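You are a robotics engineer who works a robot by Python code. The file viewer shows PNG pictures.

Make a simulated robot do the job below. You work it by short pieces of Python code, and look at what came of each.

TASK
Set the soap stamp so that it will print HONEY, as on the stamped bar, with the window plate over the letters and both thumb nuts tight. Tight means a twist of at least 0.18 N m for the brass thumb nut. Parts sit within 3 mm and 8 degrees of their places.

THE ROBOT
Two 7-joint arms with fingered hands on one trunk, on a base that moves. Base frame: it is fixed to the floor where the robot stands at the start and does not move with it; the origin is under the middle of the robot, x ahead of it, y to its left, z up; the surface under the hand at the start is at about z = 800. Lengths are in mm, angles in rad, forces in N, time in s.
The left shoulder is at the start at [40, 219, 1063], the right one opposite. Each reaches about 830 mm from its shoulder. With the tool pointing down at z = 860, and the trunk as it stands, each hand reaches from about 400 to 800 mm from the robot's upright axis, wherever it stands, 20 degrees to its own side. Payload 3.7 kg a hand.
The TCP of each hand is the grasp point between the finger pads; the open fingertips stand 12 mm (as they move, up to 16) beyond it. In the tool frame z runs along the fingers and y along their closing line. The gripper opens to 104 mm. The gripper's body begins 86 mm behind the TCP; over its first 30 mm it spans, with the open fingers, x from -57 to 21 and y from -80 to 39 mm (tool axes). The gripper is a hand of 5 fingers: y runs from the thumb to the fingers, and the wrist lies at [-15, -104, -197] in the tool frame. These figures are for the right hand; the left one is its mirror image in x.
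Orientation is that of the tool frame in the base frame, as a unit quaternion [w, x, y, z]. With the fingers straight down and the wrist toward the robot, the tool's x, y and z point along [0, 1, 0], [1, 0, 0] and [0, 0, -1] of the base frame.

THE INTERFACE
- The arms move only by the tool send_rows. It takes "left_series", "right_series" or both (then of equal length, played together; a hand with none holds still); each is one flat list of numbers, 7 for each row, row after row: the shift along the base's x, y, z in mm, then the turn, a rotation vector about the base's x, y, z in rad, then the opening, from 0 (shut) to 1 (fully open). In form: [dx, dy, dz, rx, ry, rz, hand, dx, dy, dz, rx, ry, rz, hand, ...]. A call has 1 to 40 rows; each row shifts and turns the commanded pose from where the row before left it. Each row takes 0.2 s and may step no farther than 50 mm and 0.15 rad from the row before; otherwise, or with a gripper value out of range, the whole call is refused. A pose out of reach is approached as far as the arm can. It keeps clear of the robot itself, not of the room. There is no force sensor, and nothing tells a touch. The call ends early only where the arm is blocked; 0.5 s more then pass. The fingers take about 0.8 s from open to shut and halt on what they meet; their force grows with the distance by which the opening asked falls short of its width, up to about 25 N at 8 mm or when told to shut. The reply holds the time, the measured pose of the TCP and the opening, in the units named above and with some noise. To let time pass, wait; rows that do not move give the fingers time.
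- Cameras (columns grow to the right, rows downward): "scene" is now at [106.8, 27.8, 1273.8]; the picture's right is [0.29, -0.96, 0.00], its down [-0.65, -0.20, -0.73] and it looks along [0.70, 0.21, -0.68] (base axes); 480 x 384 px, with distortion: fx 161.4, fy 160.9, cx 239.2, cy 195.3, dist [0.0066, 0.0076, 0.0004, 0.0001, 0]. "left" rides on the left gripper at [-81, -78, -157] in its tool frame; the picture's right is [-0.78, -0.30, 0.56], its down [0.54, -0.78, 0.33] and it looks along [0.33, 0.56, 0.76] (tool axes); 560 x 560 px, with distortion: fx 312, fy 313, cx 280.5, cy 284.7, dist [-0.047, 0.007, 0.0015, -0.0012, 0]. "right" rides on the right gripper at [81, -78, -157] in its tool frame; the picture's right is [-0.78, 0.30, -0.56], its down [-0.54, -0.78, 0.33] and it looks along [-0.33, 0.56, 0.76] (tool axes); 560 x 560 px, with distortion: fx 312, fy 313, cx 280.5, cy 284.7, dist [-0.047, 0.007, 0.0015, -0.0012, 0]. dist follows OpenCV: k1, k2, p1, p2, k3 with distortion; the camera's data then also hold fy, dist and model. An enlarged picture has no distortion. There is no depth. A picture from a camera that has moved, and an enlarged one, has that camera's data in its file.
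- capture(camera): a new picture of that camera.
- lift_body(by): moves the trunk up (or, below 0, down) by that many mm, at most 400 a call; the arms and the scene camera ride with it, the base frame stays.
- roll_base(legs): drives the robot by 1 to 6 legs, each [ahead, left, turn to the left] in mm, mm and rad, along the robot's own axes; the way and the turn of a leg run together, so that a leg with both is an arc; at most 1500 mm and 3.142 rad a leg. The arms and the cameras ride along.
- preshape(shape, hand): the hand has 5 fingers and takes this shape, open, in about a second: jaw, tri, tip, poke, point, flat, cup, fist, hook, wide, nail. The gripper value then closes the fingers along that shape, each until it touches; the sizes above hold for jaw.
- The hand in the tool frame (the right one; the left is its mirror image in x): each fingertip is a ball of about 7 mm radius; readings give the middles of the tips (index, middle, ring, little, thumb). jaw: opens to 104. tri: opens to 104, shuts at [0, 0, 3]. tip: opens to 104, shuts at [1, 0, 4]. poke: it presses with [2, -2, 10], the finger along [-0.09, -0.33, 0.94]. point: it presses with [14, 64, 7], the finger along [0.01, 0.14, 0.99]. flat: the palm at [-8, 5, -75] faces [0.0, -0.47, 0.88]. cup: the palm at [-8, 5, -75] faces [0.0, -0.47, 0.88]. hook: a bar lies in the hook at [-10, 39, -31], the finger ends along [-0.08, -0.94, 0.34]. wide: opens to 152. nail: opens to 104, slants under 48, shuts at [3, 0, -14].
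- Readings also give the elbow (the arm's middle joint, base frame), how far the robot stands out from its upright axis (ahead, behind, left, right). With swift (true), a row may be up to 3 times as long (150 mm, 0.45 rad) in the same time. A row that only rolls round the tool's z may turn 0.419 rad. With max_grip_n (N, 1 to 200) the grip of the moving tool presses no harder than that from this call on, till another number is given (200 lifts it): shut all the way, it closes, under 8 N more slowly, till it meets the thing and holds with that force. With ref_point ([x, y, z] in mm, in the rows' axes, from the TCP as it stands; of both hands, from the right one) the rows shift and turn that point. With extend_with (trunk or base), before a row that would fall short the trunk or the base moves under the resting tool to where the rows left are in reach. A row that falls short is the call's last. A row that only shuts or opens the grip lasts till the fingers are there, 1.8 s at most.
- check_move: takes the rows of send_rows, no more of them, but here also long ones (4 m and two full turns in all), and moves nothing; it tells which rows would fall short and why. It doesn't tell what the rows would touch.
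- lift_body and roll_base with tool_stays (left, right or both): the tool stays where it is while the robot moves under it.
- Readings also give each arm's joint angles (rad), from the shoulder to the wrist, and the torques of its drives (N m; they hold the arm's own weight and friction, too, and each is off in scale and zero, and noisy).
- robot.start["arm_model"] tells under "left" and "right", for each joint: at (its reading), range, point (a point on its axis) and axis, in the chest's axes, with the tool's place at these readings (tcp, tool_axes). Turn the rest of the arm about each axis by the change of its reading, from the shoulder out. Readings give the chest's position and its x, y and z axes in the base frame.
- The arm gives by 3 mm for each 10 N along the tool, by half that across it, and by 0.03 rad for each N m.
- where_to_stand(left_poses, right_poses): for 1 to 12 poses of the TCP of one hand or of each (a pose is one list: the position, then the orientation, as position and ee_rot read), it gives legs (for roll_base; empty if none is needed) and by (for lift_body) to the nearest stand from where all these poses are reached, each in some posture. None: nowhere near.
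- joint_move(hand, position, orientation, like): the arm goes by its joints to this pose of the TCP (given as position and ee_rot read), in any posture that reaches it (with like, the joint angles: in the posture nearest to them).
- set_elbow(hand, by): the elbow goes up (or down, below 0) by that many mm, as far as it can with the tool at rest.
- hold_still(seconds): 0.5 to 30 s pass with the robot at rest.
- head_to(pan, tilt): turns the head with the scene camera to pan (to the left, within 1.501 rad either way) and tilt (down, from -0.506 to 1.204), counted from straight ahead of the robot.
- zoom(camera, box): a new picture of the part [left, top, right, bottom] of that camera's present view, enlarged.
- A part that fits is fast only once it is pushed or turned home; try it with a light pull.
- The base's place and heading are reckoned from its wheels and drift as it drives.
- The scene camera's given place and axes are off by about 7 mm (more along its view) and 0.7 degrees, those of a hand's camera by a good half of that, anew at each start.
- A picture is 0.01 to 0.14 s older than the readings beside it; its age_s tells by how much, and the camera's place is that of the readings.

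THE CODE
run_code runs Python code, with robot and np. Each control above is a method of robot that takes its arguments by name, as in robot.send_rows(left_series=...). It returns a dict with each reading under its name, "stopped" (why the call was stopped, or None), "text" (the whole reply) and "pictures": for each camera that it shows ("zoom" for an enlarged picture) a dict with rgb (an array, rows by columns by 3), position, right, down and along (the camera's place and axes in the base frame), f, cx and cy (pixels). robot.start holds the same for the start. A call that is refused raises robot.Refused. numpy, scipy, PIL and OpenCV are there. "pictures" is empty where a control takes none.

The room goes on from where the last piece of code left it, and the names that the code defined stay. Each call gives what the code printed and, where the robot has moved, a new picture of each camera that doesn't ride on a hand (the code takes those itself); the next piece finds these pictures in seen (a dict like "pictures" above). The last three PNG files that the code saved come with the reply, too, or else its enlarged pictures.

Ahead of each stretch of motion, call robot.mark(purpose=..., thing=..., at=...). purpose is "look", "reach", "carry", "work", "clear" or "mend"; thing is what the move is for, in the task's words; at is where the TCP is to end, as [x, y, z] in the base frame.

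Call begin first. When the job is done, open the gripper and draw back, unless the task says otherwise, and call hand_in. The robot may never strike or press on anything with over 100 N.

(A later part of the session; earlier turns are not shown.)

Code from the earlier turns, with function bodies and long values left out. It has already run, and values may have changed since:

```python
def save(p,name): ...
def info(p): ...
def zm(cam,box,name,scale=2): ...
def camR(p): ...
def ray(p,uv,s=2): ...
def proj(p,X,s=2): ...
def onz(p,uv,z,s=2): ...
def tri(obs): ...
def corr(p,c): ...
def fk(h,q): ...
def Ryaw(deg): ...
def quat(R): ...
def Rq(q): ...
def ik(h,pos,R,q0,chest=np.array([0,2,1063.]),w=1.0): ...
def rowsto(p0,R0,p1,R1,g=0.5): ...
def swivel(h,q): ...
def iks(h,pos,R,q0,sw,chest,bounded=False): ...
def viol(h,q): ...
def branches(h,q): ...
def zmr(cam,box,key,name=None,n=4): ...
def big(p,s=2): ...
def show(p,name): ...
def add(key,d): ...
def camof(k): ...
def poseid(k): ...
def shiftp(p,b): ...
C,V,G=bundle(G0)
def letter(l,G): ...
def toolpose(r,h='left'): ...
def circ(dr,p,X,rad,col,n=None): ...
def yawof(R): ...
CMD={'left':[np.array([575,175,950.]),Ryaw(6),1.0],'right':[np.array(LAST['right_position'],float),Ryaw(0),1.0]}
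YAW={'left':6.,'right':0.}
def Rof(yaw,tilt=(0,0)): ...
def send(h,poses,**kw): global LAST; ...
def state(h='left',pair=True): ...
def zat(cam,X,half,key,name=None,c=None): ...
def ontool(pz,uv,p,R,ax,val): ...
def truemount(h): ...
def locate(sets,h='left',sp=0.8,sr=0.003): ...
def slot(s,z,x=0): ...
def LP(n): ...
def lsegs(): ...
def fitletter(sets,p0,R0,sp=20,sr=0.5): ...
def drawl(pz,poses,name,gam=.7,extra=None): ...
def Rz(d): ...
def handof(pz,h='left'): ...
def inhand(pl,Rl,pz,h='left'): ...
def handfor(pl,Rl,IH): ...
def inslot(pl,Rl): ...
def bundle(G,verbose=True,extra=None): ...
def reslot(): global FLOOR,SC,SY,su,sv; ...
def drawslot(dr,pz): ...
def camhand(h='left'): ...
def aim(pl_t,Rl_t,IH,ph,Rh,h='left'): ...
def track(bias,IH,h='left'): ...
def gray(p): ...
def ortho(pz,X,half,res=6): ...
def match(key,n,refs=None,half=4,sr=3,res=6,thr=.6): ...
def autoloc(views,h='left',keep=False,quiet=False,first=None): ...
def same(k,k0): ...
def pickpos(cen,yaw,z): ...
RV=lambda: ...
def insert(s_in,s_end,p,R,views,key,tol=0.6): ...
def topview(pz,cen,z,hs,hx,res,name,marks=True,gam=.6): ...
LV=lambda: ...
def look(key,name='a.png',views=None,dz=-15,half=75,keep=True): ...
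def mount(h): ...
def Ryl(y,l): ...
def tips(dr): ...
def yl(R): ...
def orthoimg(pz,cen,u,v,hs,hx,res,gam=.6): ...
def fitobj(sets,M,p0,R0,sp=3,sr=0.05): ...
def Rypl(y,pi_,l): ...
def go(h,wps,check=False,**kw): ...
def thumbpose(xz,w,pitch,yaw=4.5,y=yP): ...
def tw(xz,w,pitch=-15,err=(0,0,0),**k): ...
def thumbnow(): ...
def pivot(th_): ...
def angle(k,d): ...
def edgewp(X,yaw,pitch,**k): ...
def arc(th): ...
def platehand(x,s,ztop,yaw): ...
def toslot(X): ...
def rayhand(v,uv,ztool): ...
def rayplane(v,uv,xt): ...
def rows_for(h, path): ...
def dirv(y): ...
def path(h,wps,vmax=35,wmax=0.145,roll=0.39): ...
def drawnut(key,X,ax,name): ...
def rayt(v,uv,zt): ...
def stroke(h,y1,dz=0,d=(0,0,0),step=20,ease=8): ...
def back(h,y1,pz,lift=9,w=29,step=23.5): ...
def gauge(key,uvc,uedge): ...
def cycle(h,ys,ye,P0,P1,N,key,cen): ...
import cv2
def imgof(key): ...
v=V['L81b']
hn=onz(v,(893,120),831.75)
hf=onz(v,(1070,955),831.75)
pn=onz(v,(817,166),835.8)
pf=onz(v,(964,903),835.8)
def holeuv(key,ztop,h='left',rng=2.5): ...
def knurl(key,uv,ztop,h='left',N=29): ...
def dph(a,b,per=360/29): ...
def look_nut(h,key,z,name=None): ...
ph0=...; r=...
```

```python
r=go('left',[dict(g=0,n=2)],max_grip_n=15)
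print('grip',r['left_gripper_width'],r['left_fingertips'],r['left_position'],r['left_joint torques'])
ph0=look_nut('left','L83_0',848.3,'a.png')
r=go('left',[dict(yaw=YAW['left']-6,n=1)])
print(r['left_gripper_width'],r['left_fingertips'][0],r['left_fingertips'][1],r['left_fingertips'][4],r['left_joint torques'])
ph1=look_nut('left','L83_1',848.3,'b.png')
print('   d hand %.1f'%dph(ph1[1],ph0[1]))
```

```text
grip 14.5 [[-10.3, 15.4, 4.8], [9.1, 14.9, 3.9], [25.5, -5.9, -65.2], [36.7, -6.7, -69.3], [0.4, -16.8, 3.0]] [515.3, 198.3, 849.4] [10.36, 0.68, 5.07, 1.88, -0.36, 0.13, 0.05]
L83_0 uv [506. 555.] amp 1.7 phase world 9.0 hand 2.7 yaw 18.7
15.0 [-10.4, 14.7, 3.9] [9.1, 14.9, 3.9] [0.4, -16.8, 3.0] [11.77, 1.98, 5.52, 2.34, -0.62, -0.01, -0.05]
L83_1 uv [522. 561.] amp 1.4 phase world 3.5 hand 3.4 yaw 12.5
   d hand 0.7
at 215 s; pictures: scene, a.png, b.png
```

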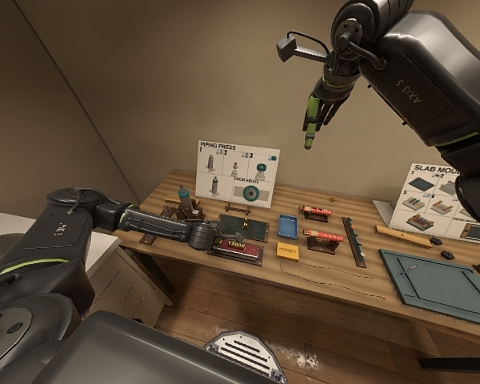

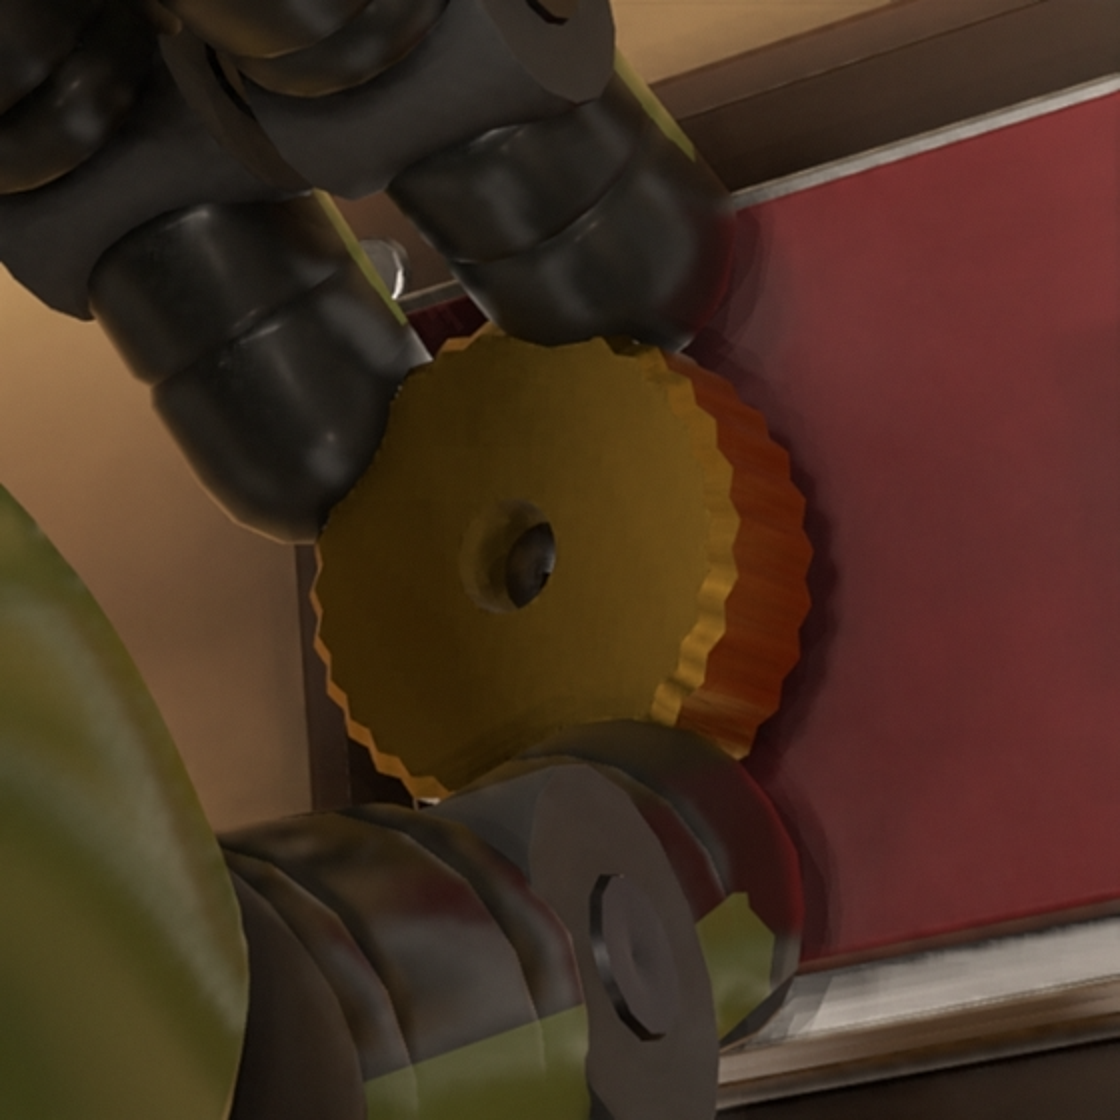

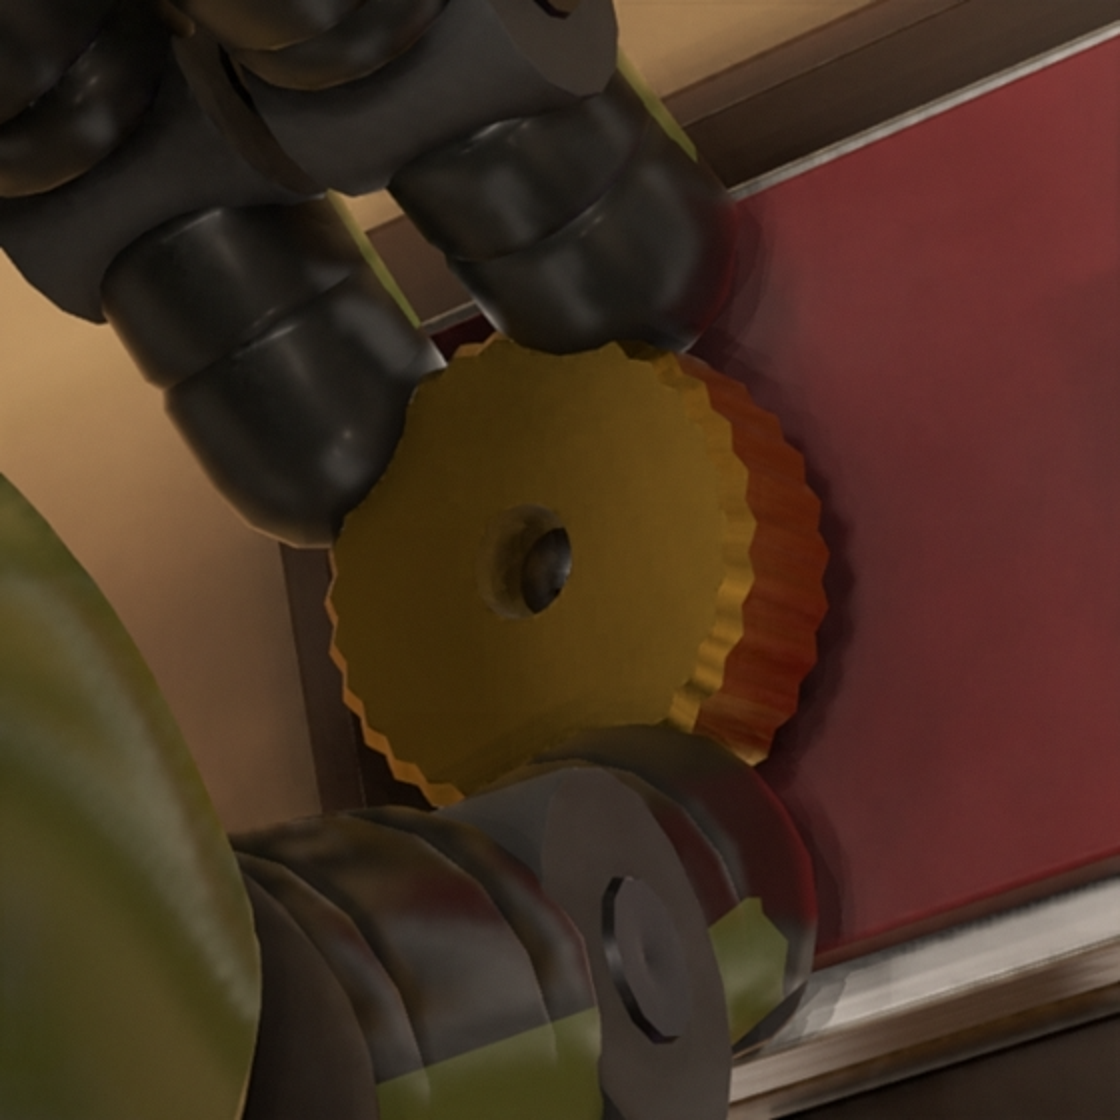

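```python
ph0=ph1; cum=0
for i in range(1,6):
    r=go('left',[dict(yaw=YAW['left']-18,n=2)])
    print(r['left_gripper_width'],r['left_fingertips'][0],r['left_fingertips'][1],r['left_fingertips'][4],r['left_joint torques'],r['left_position'])
    ph1=look_nut('left','L84_%d'%i,848.3,'a.png' if i%2 else 'b.png')
    dh=dph(ph1[1],ph0[1]); print('   d hand %.1f'%dh)
    ph0=ph1
    if abs(dh)>3: break
```

```text
14.9 [-9.4, 15.1, 4.0] [9.1, 14.9, 3.9] [0.4, -16.8, 3.0] [10.42, 1.07, 5.94, 1.89, -0.66, 0.47, 0.17] [515.1, 198.9, 848.7]
L84_1 uv [511. 546.] amp 1.3 phase world 10.6 hand 3.4 yaw -5.2
   d hand -0.0
14.9 [-10.1, 14.2, 4.6] [9.1, 14.9, 3.9] [0.4, -16.8, 3.0] [10.21, 0.79, 5.99, 1.61, -0.37, 0.7, 0.15] [515.2, 199.0, 848.6]
L84_2 uv [529. 553.] amp 1.1 phase world 5.2 hand 3.9 yaw -23.5
   d hand 0.5
15.5 [-10.1, 14.2, 4.6] [8.6, 14.6, 3.7] [0.4, -16.8, 3.0] [10.43, -1.25, 6.15, 1.82, -0.05, 1.29, 0.1] [515.1, 199.2, 848.7]
L84_3 uv [537. 528.] amp 2.0 phase world 1.5 hand 5.6 yaw -41.4
   d hand 1.7
15.6 [-10.1, 14.2, 4.6] [8.6, 14.2, 3.0] [-1.2, -17.7, 3.4] [10.92, -1.78, 6.7, 1.5, 0.35, 1.1, 0.12] [515.5, 199.0, 848.7]
L84_4 uv [545. 549.] amp 1.9 phase world 10.1 hand 7.6 yaw -59.6
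   d hand 2.1
15.6 [-10.1, 14.2, 4.6] [8.6, 14.2, 3.0] [0.9, -16.8, 3.4] [11.02, -0.62, 6.14, 1.2, 0.8, 0.54, 0.03] [515.0, 198.7, 848.4]
L84_5 uv [532. 575.] amp 1.7 phase world 2.2 hand 5.4 yaw -77.7
   d hand -2.2
at 220 s; pictures: scene, b.png, a.png
```

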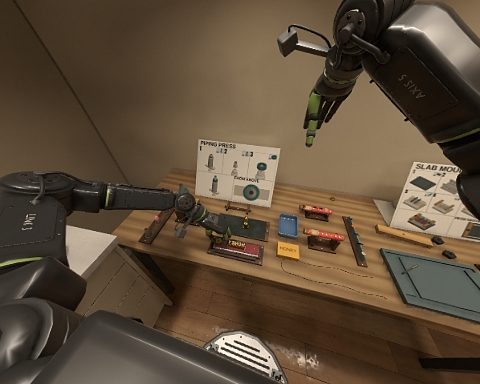

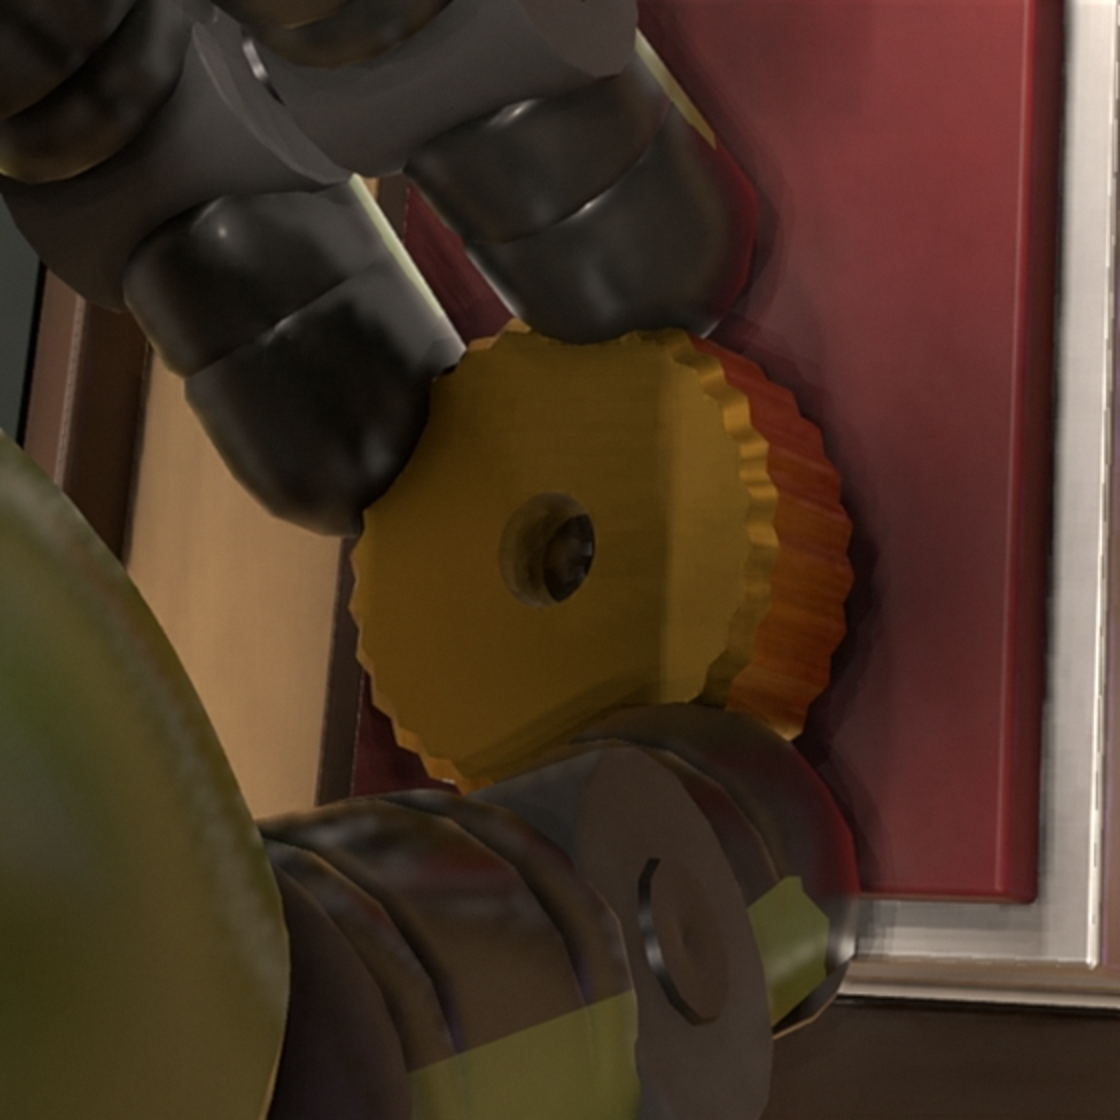

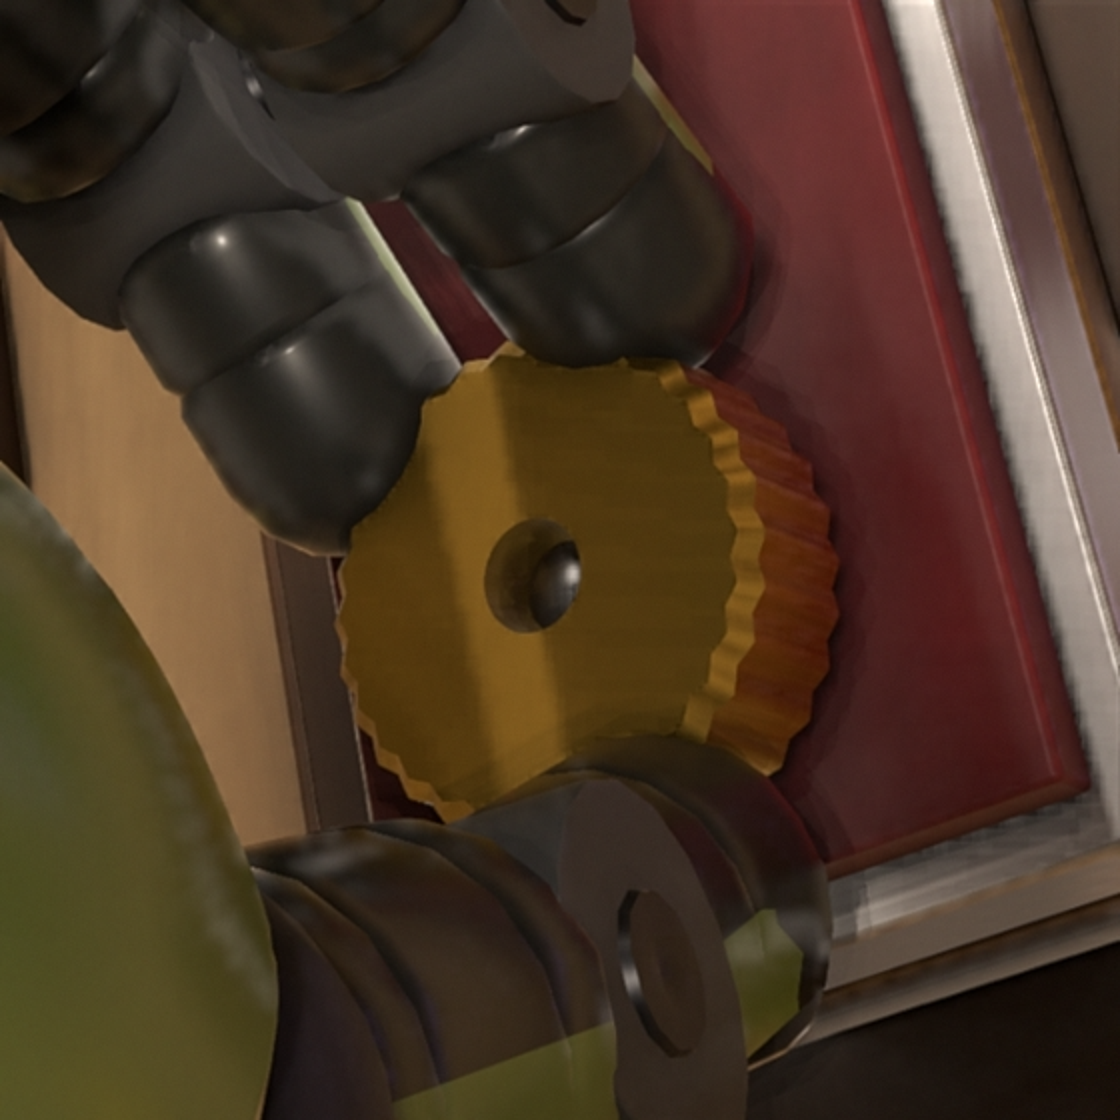

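```python
for i in range(6,11):
    r=go('left',[dict(yaw=YAW['left']-18,n=2)])
    print(r['left_gripper_width'],r['left_fingertips'][0],r['left_fingertips'][1],r['left_fingertips'][4],r['left_joint torques'],r['left_position'])
    ph1=look_nut('left','L84_%d'%i,848.1,'a.png' if i%2 else 'b.png')
    dh=dph(ph1[1],ph0[1]); print('   d hand %.1f'%dh)
    ph0=ph1
    if abs(dh)>3.5: break
```

```text
15.6 [-10.1, 14.2, 4.6] [8.6, 14.2, 3.0] [0.9, -16.8, 3.4] [12.2, -1.04, 6.74, 0.72, 0.99, 0.54, 0.0] [515.1, 198.8, 848.4]
L84_6 uv [529. 554.] amp 2.3 phase world 9.0 hand 5.2 yaw -95.5
   d hand -0.2
15.9 [-10.1, 14.2, 4.6] [8.6, 14.2, 3.0] [-0.5, -17.0, 2.9] [13.44, -0.68, 6.8, 0.92, 0.9, 0.33, 0.03] [515.2, 198.8, 848.5]
L84_7 uv [542. 574.] amp 2.9 phase world 3.5 hand 5.2 yaw -113.4
   d hand -0.0
16.0 [-10.1, 14.2, 4.6] [8.6, 14.2, 3.0] [-0.5, -17.0, 2.9] [14.51, 0.8, 5.37, -0.34, 0.59, -0.33, 0.02] [515.3, 199.0, 848.3]
L84_8 uv [521. 543.] amp 3.3 phase world 11.1 hand 6.4 yaw -131.8
   d hand 1.2
16.0 [-10.1, 14.2, 4.6] [9.5, 15.8, 4.0] [-0.5, -17.0, 2.9] [15.55, 0.57, 5.71, -0.35, 0.48, -0.61, 0.06] [515.3, 199.3, 848.6]
L84_9 uv [523. 529.] amp 2.9 phase world 5.1 hand 5.8 yaw -149.7
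   d hand -0.6
16.0 [-10.1, 14.2, 4.6] [9.5, 15.8, 4.0] [-0.5, -17.0, 2.9] [15.43, 0.24, 5.71, -0.8, 0.28, -0.61, 0.06] [515.5, 199.7, 847.4]
L84_10 uv [535. 522.] amp 2.5 phase world 0.7 hand 6.9 yaw -167.6
   d hand 1.1
at 223 s; pictures: scene, a.png, b.png
```

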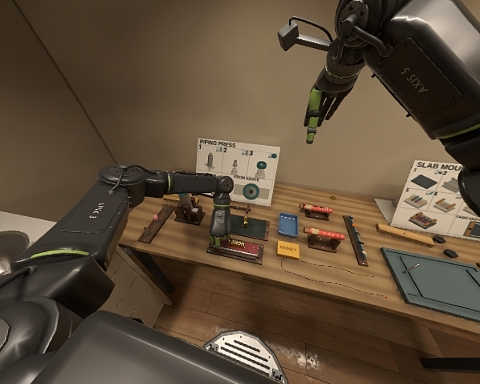

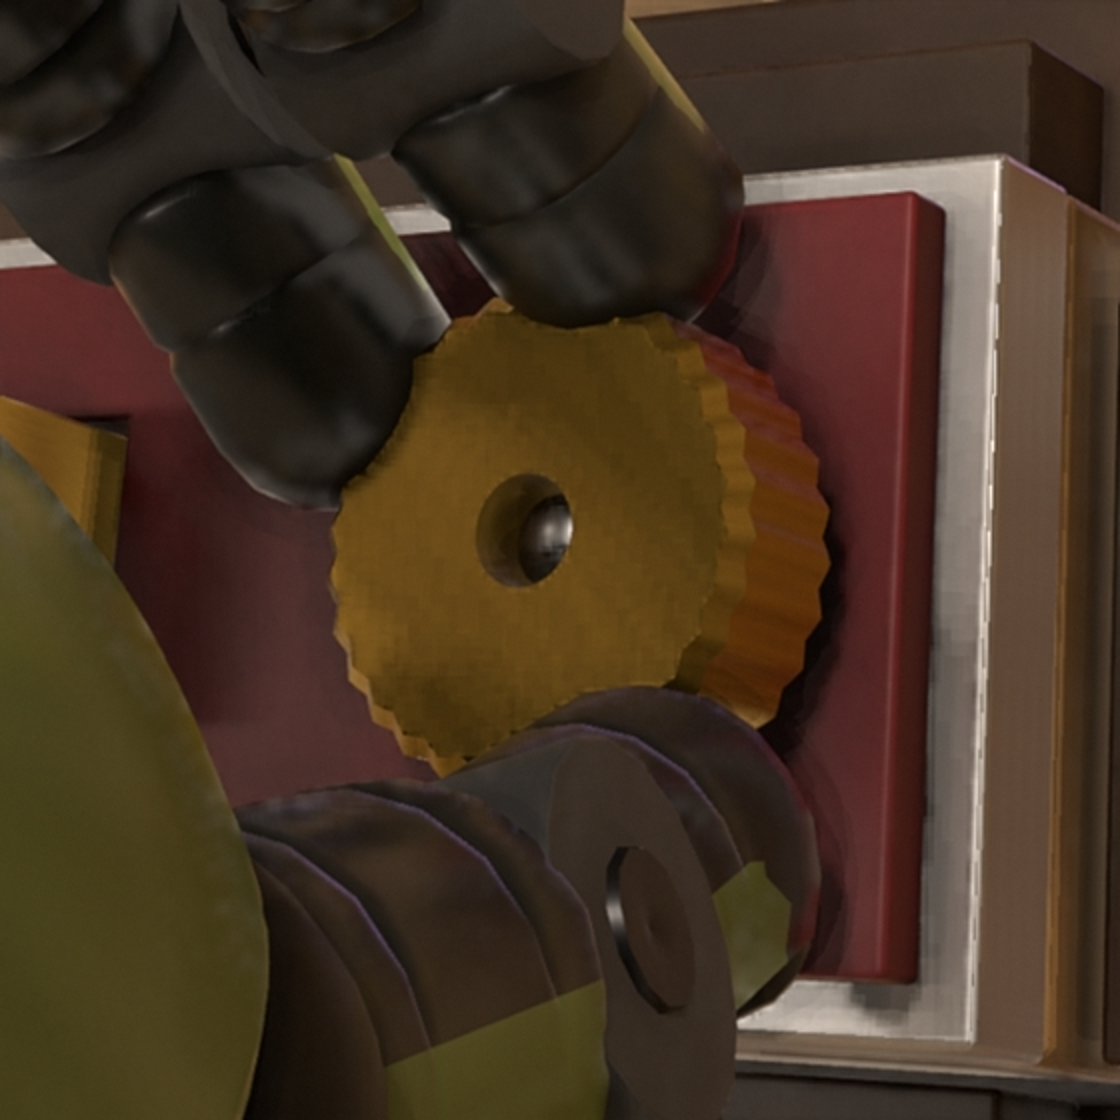

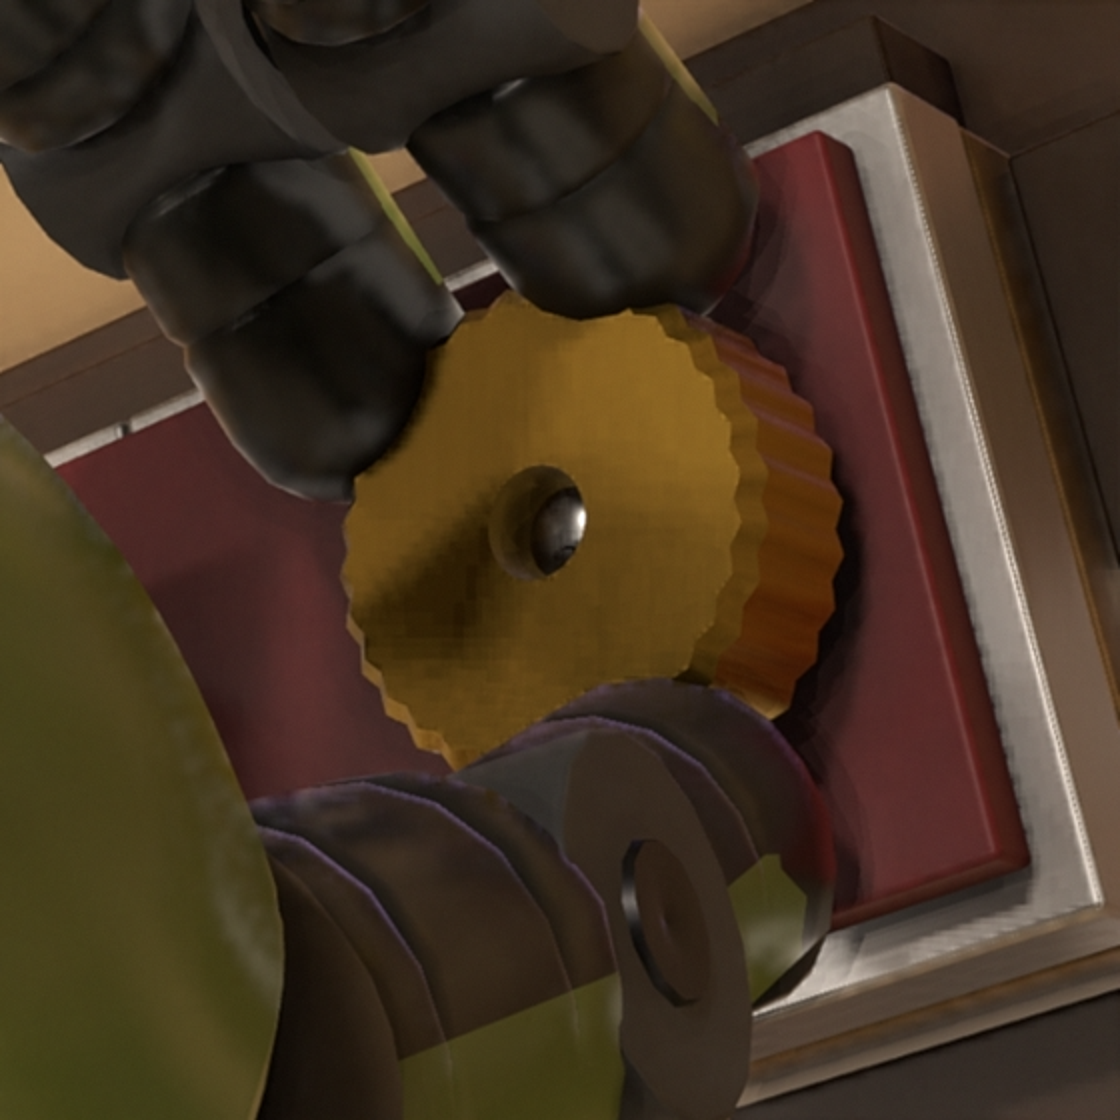

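```python
r=go('left',back('left',62,np.array([515.0,197.6,846.8]))+[dict(g=0,n=1)],max_grip_n=15)
print('grip',r['left_gripper_width'],r['left_fingertips'],r['left_position'],r['left_joint torques'])
ph0=look_nut('left','L85_0',847.9,'c.png')
for i in range(1,8):
    r=go('left',[dict(yaw=YAW['left']-30,n=2)])
    print(r['left_gripper_width'],r['left_fingertips'][0],r['left_fingertips'][1],r['left_fingertips'][4],r['left_joint torques'],r['left_position'])
    ph1=look_nut('left','L85_%d'%i,847.9,'a.png' if i%2 else 'b.png')
    dh=dph(ph1[1],ph0[1]); print('   d hand %.1f'%dh)
    ph0=ph1
    if abs(dh)>3.2: break
```

```text
grip 18.9 [[-8.8, 14.8, 4.3], [8.9, 16.3, 3.8], [24.6, -7.1, -55.7], [36.0, -8.4, -63.4], [0.3, -18.5, 3.3]] [516.5, 198.5, 848.9] [12.4, 0.83, 5.23, 1.17, -0.51, -0.65, 0.07]
L85_0 uv [523. 562.] amp 2.0 phase world 4.9 hand 5.0 yaw 62.0
17.2 [-8.8, 14.8, 4.3] [9.5, 16.1, 2.8] [-1.2, -16.7, 2.3] [10.88, 2.05, 4.84, 1.62, -0.34, -0.37, -0.07] [515.5, 198.6, 848.7]
L85_1 uv [518. 549.] amp 1.9 phase world 0.3 hand 5.7 yaw 31.9
   d hand 0.7
17.2 [-8.8, 14.8, 4.3] [9.5, 16.1, 2.8] [-1.2, -16.7, 2.3] [10.5, 2.75, 4.65, 1.21, -0.62, -0.51, -0.13] [515.6, 198.5, 849.0]
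L85_2 uv [513. 590.] amp 1.4 phase world 8.2 hand 6.2 yaw 2.0
   d hand 0.6
18.3 [-8.8, 14.8, 4.3] [7.4, 16.5, 3.2] [-0.2, -17.0, 3.1] [9.7, 1.51, 5.29, -0.51, -0.52, -0.02, -0.09] [514.7, 196.9, 848.0]
L85_3 uv [516. 576.] amp 1.1 phase world 12.2 hand 3.2 yaw -28.2
   d hand -3.1
18.9 [-8.8, 13.9, 4.2] [7.4, 16.5, 3.2] [1.6, -17.1, 2.2] [11.83, -1.73, 5.55, -1.97, -0.16, 0.75, -0.14] [515.0, 197.2, 847.7]
L85_4 uv [517. 588.] amp 1.5 phase world 5.4 hand 1.4 yaw -58.1
   d hand -1.8
18.9 [-8.8, 13.9, 4.2] [7.4, 16.5, 3.2] [-0.9, -18.1, 2.6] [12.82, -0.6, 7.19, -0.94, 0.22, 1.31, -0.18] [514.2, 200.4, 848.5]
L85_5 uv [529. 570.] amp 1.7 phase world 1.1 hand 2.3 yaw -88.1
   d hand 0.9
18.9 [-7.9, 13.9, 4.5] [7.4, 16.5, 3.2] [-0.2, -16.6, 3.4] [14.4, -0.67, 6.69, -0.45, 0.85, 0.68, -0.13] [514.2, 200.9, 848.6]
L85_6 uv [525. 555.] amp 3.0 phase world 9.3 hand 3.2 yaw -118.0
   d hand 1.0
18.9 [-8.2, 14.4, 4.1] [8.9, 14.9, 3.5] [-2.5, -16.9, 2.2] [15.55, -1.45, 6.62, 0.51, 1.21, 0.19, -0.04] [517.0, 199.9, 848.0]
L85_7 uv [545. 577.] amp 3.1 phase world 11.6 hand 10.4 yaw -147.8
   d hand -5.2
at 235 s; pictures: scene, c.png, b.png, a.png
```

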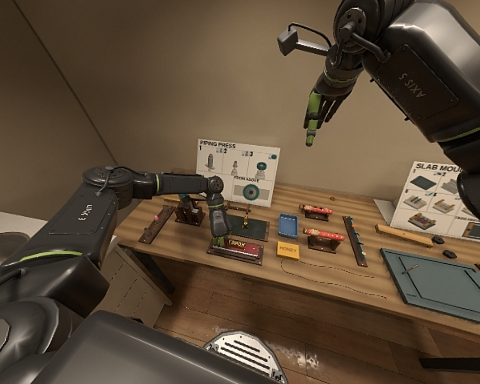

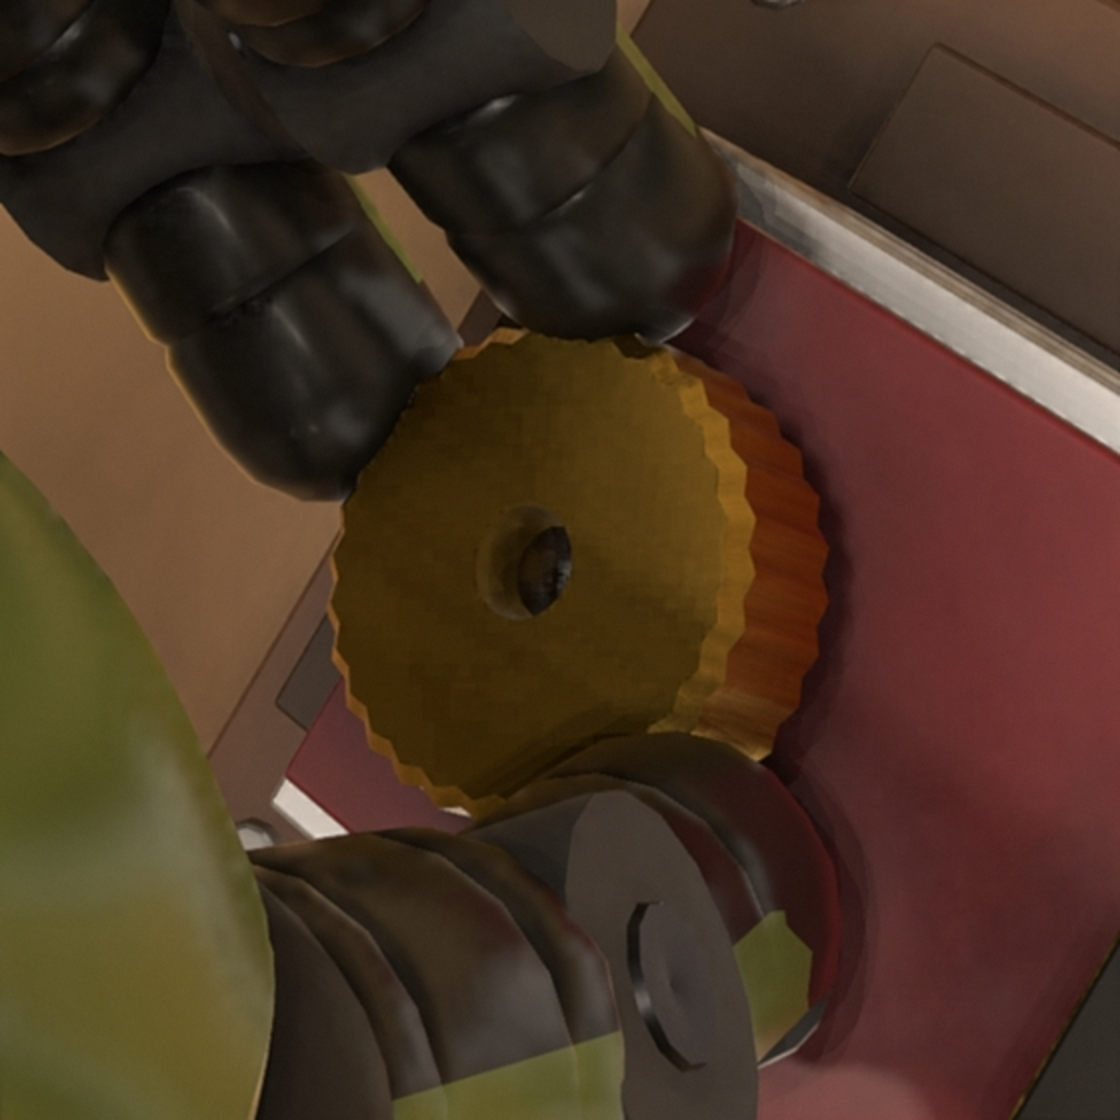

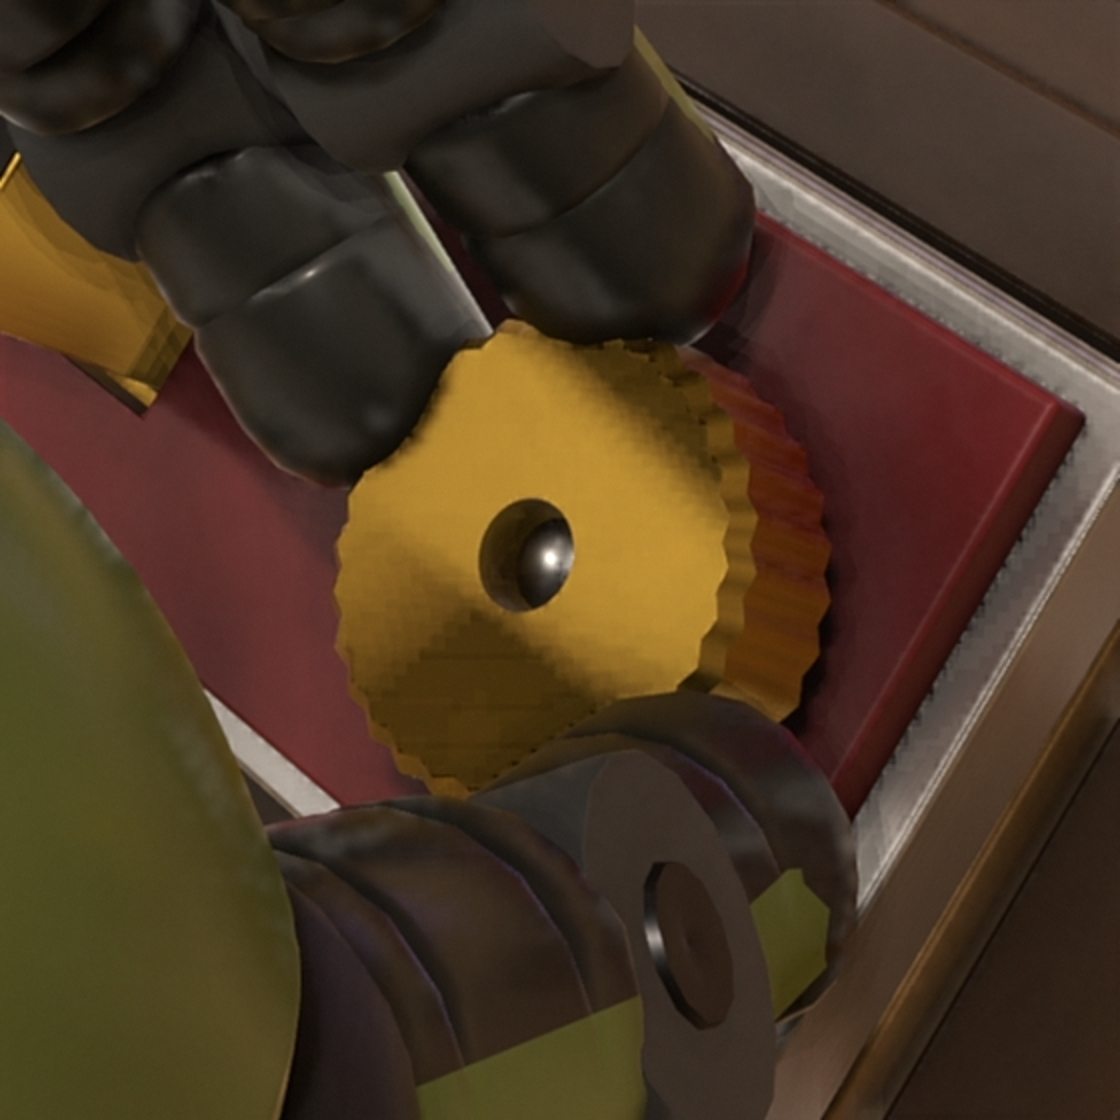

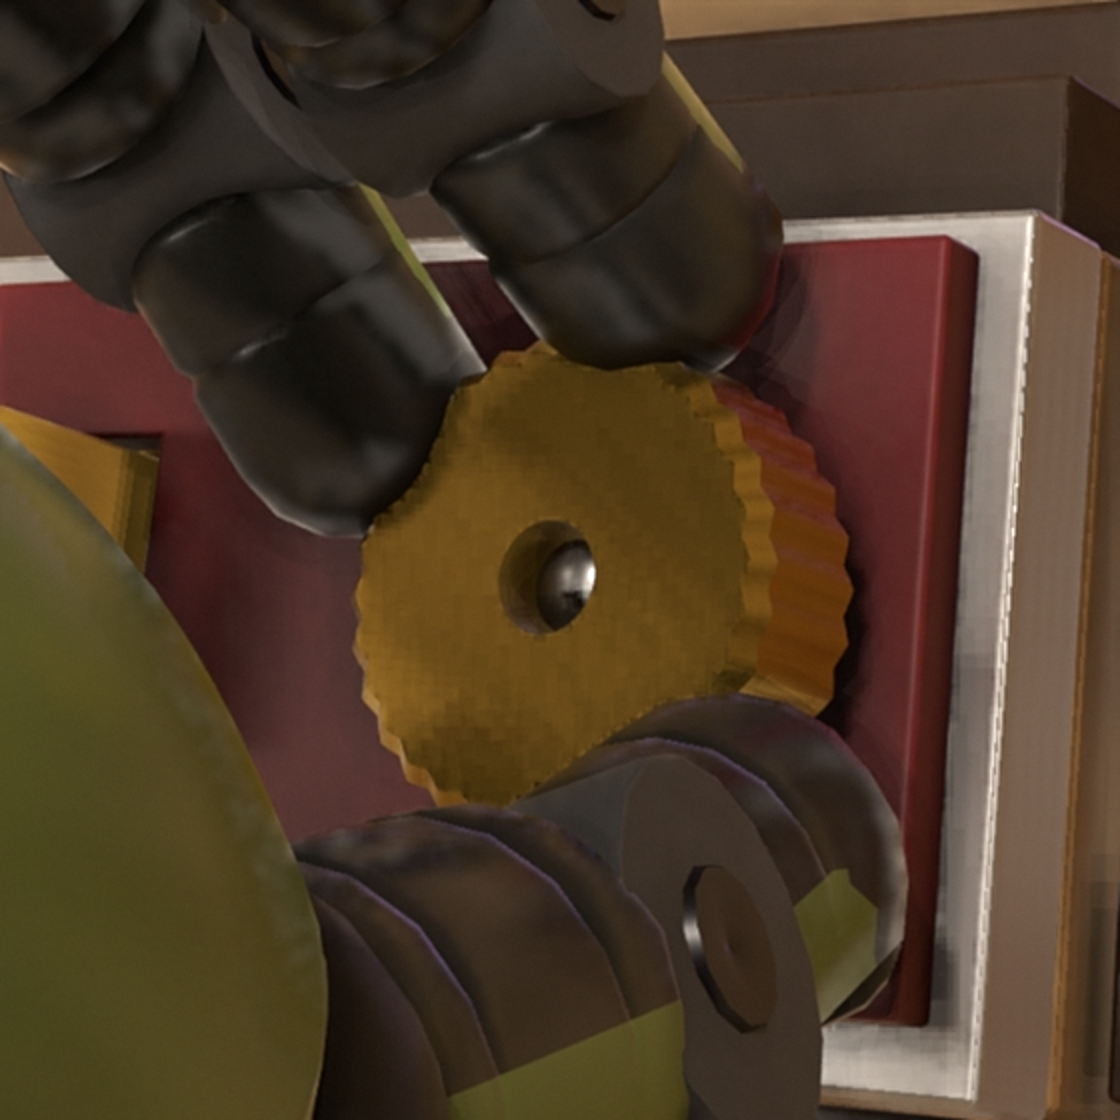

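```python
r=go('left',[dict(g=0,n=2)],max_grip_n=25)
print('grip',r['left_gripper_width'],r['left_fingertips'],r['left_position'],r['left_joint torques'])
ph0=look_nut('left','L86_0',847.7,'c.png')
for i in range(1,5):
    r=go('left',[dict(yaw=YAW['left']-6,n=1)])
    print(r['left_gripper_width'],r['left_fingertips'][0],r['left_fingertips'][1],r['left_fingertips'][4],r['left_joint torques'],r['left_position'])
    ph1=look_nut('left','L86_%d'%i,847.7,'a.png' if i%2 else 'b.png')
    dh=dph(ph1[1],ph0[1]+3)+3; print('   d hand %.1f  hand turned %.1f'%(dh,ph0[2]-ph1[2]))
    ph0=ph1
```

```text
grip 15.0 [[-9.3, 13.8, 3.8], [8.0, 15.7, 2.9], [25.5, -3.8, -64.1], [37.3, -4.9, -71.2], [-1.5, -16.9, 3.2]] [516.8, 200.0, 848.2] [15.22, -1.33, 7.05, 0.66, 1.3, 0.44, -0.11]
L86_0 uv [543. 577.] amp 3.5 phase world 7.5 hand 6.3 yaw -147.8
14.3 [-9.6, 12.3, 4.1] [8.4, 16.6, 4.1] [-0.7, -16.3, 3.2] [15.03, -0.58, 6.42, 0.81, 1.17, 0.07, -0.18] [515.4, 201.0, 846.9]
L86_1 uv [529. 572.] amp 2.8 phase world 0.1 hand 5.0 yaw -153.9
   d hand -1.2  hand turned 6.1
14.7 [-9.6, 13.4, 4.8] [10.8, 16.0, 2.6] [-1.9, -16.0, 2.6] [14.02, -2.31, 6.59, 0.45, 1.31, 0.38, -0.19] [516.4, 201.5, 848.1]
L86_2 uv [535. 568.] amp 2.4 phase world 0.2 hand 11.1 yaw -159.9
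   d hand 6.1  hand turned 6.0
14.5 [-9.6, 13.4, 4.8] [11.1, 15.2, 3.2] [-1.9, -16.0, 2.6] [14.22, -1.67, 6.01, 0.83, 1.22, 0.37, -0.27] [516.5, 201.3, 848.1]
L86_3 uv [543. 554.] amp 2.6 phase world 8.0 hand 12.3 yaw -165.7
   d hand 1.2  hand turned 5.8
14.5 [-9.6, 13.4, 4.8] [11.1, 15.2, 3.2] [-1.9, -16.0, 2.6] [14.61, -1.96, 6.21, 1.41, 1.59, 0.47, -0.24] [516.2, 201.2, 847.9]
L86_4 uv [550. 543.] amp 2.3 phase world 0.6 hand 10.9 yaw -171.7
   d hand -1.4  hand turned 5.9
at 238 s; pictures: scene, c.png, a.png, b.png
```

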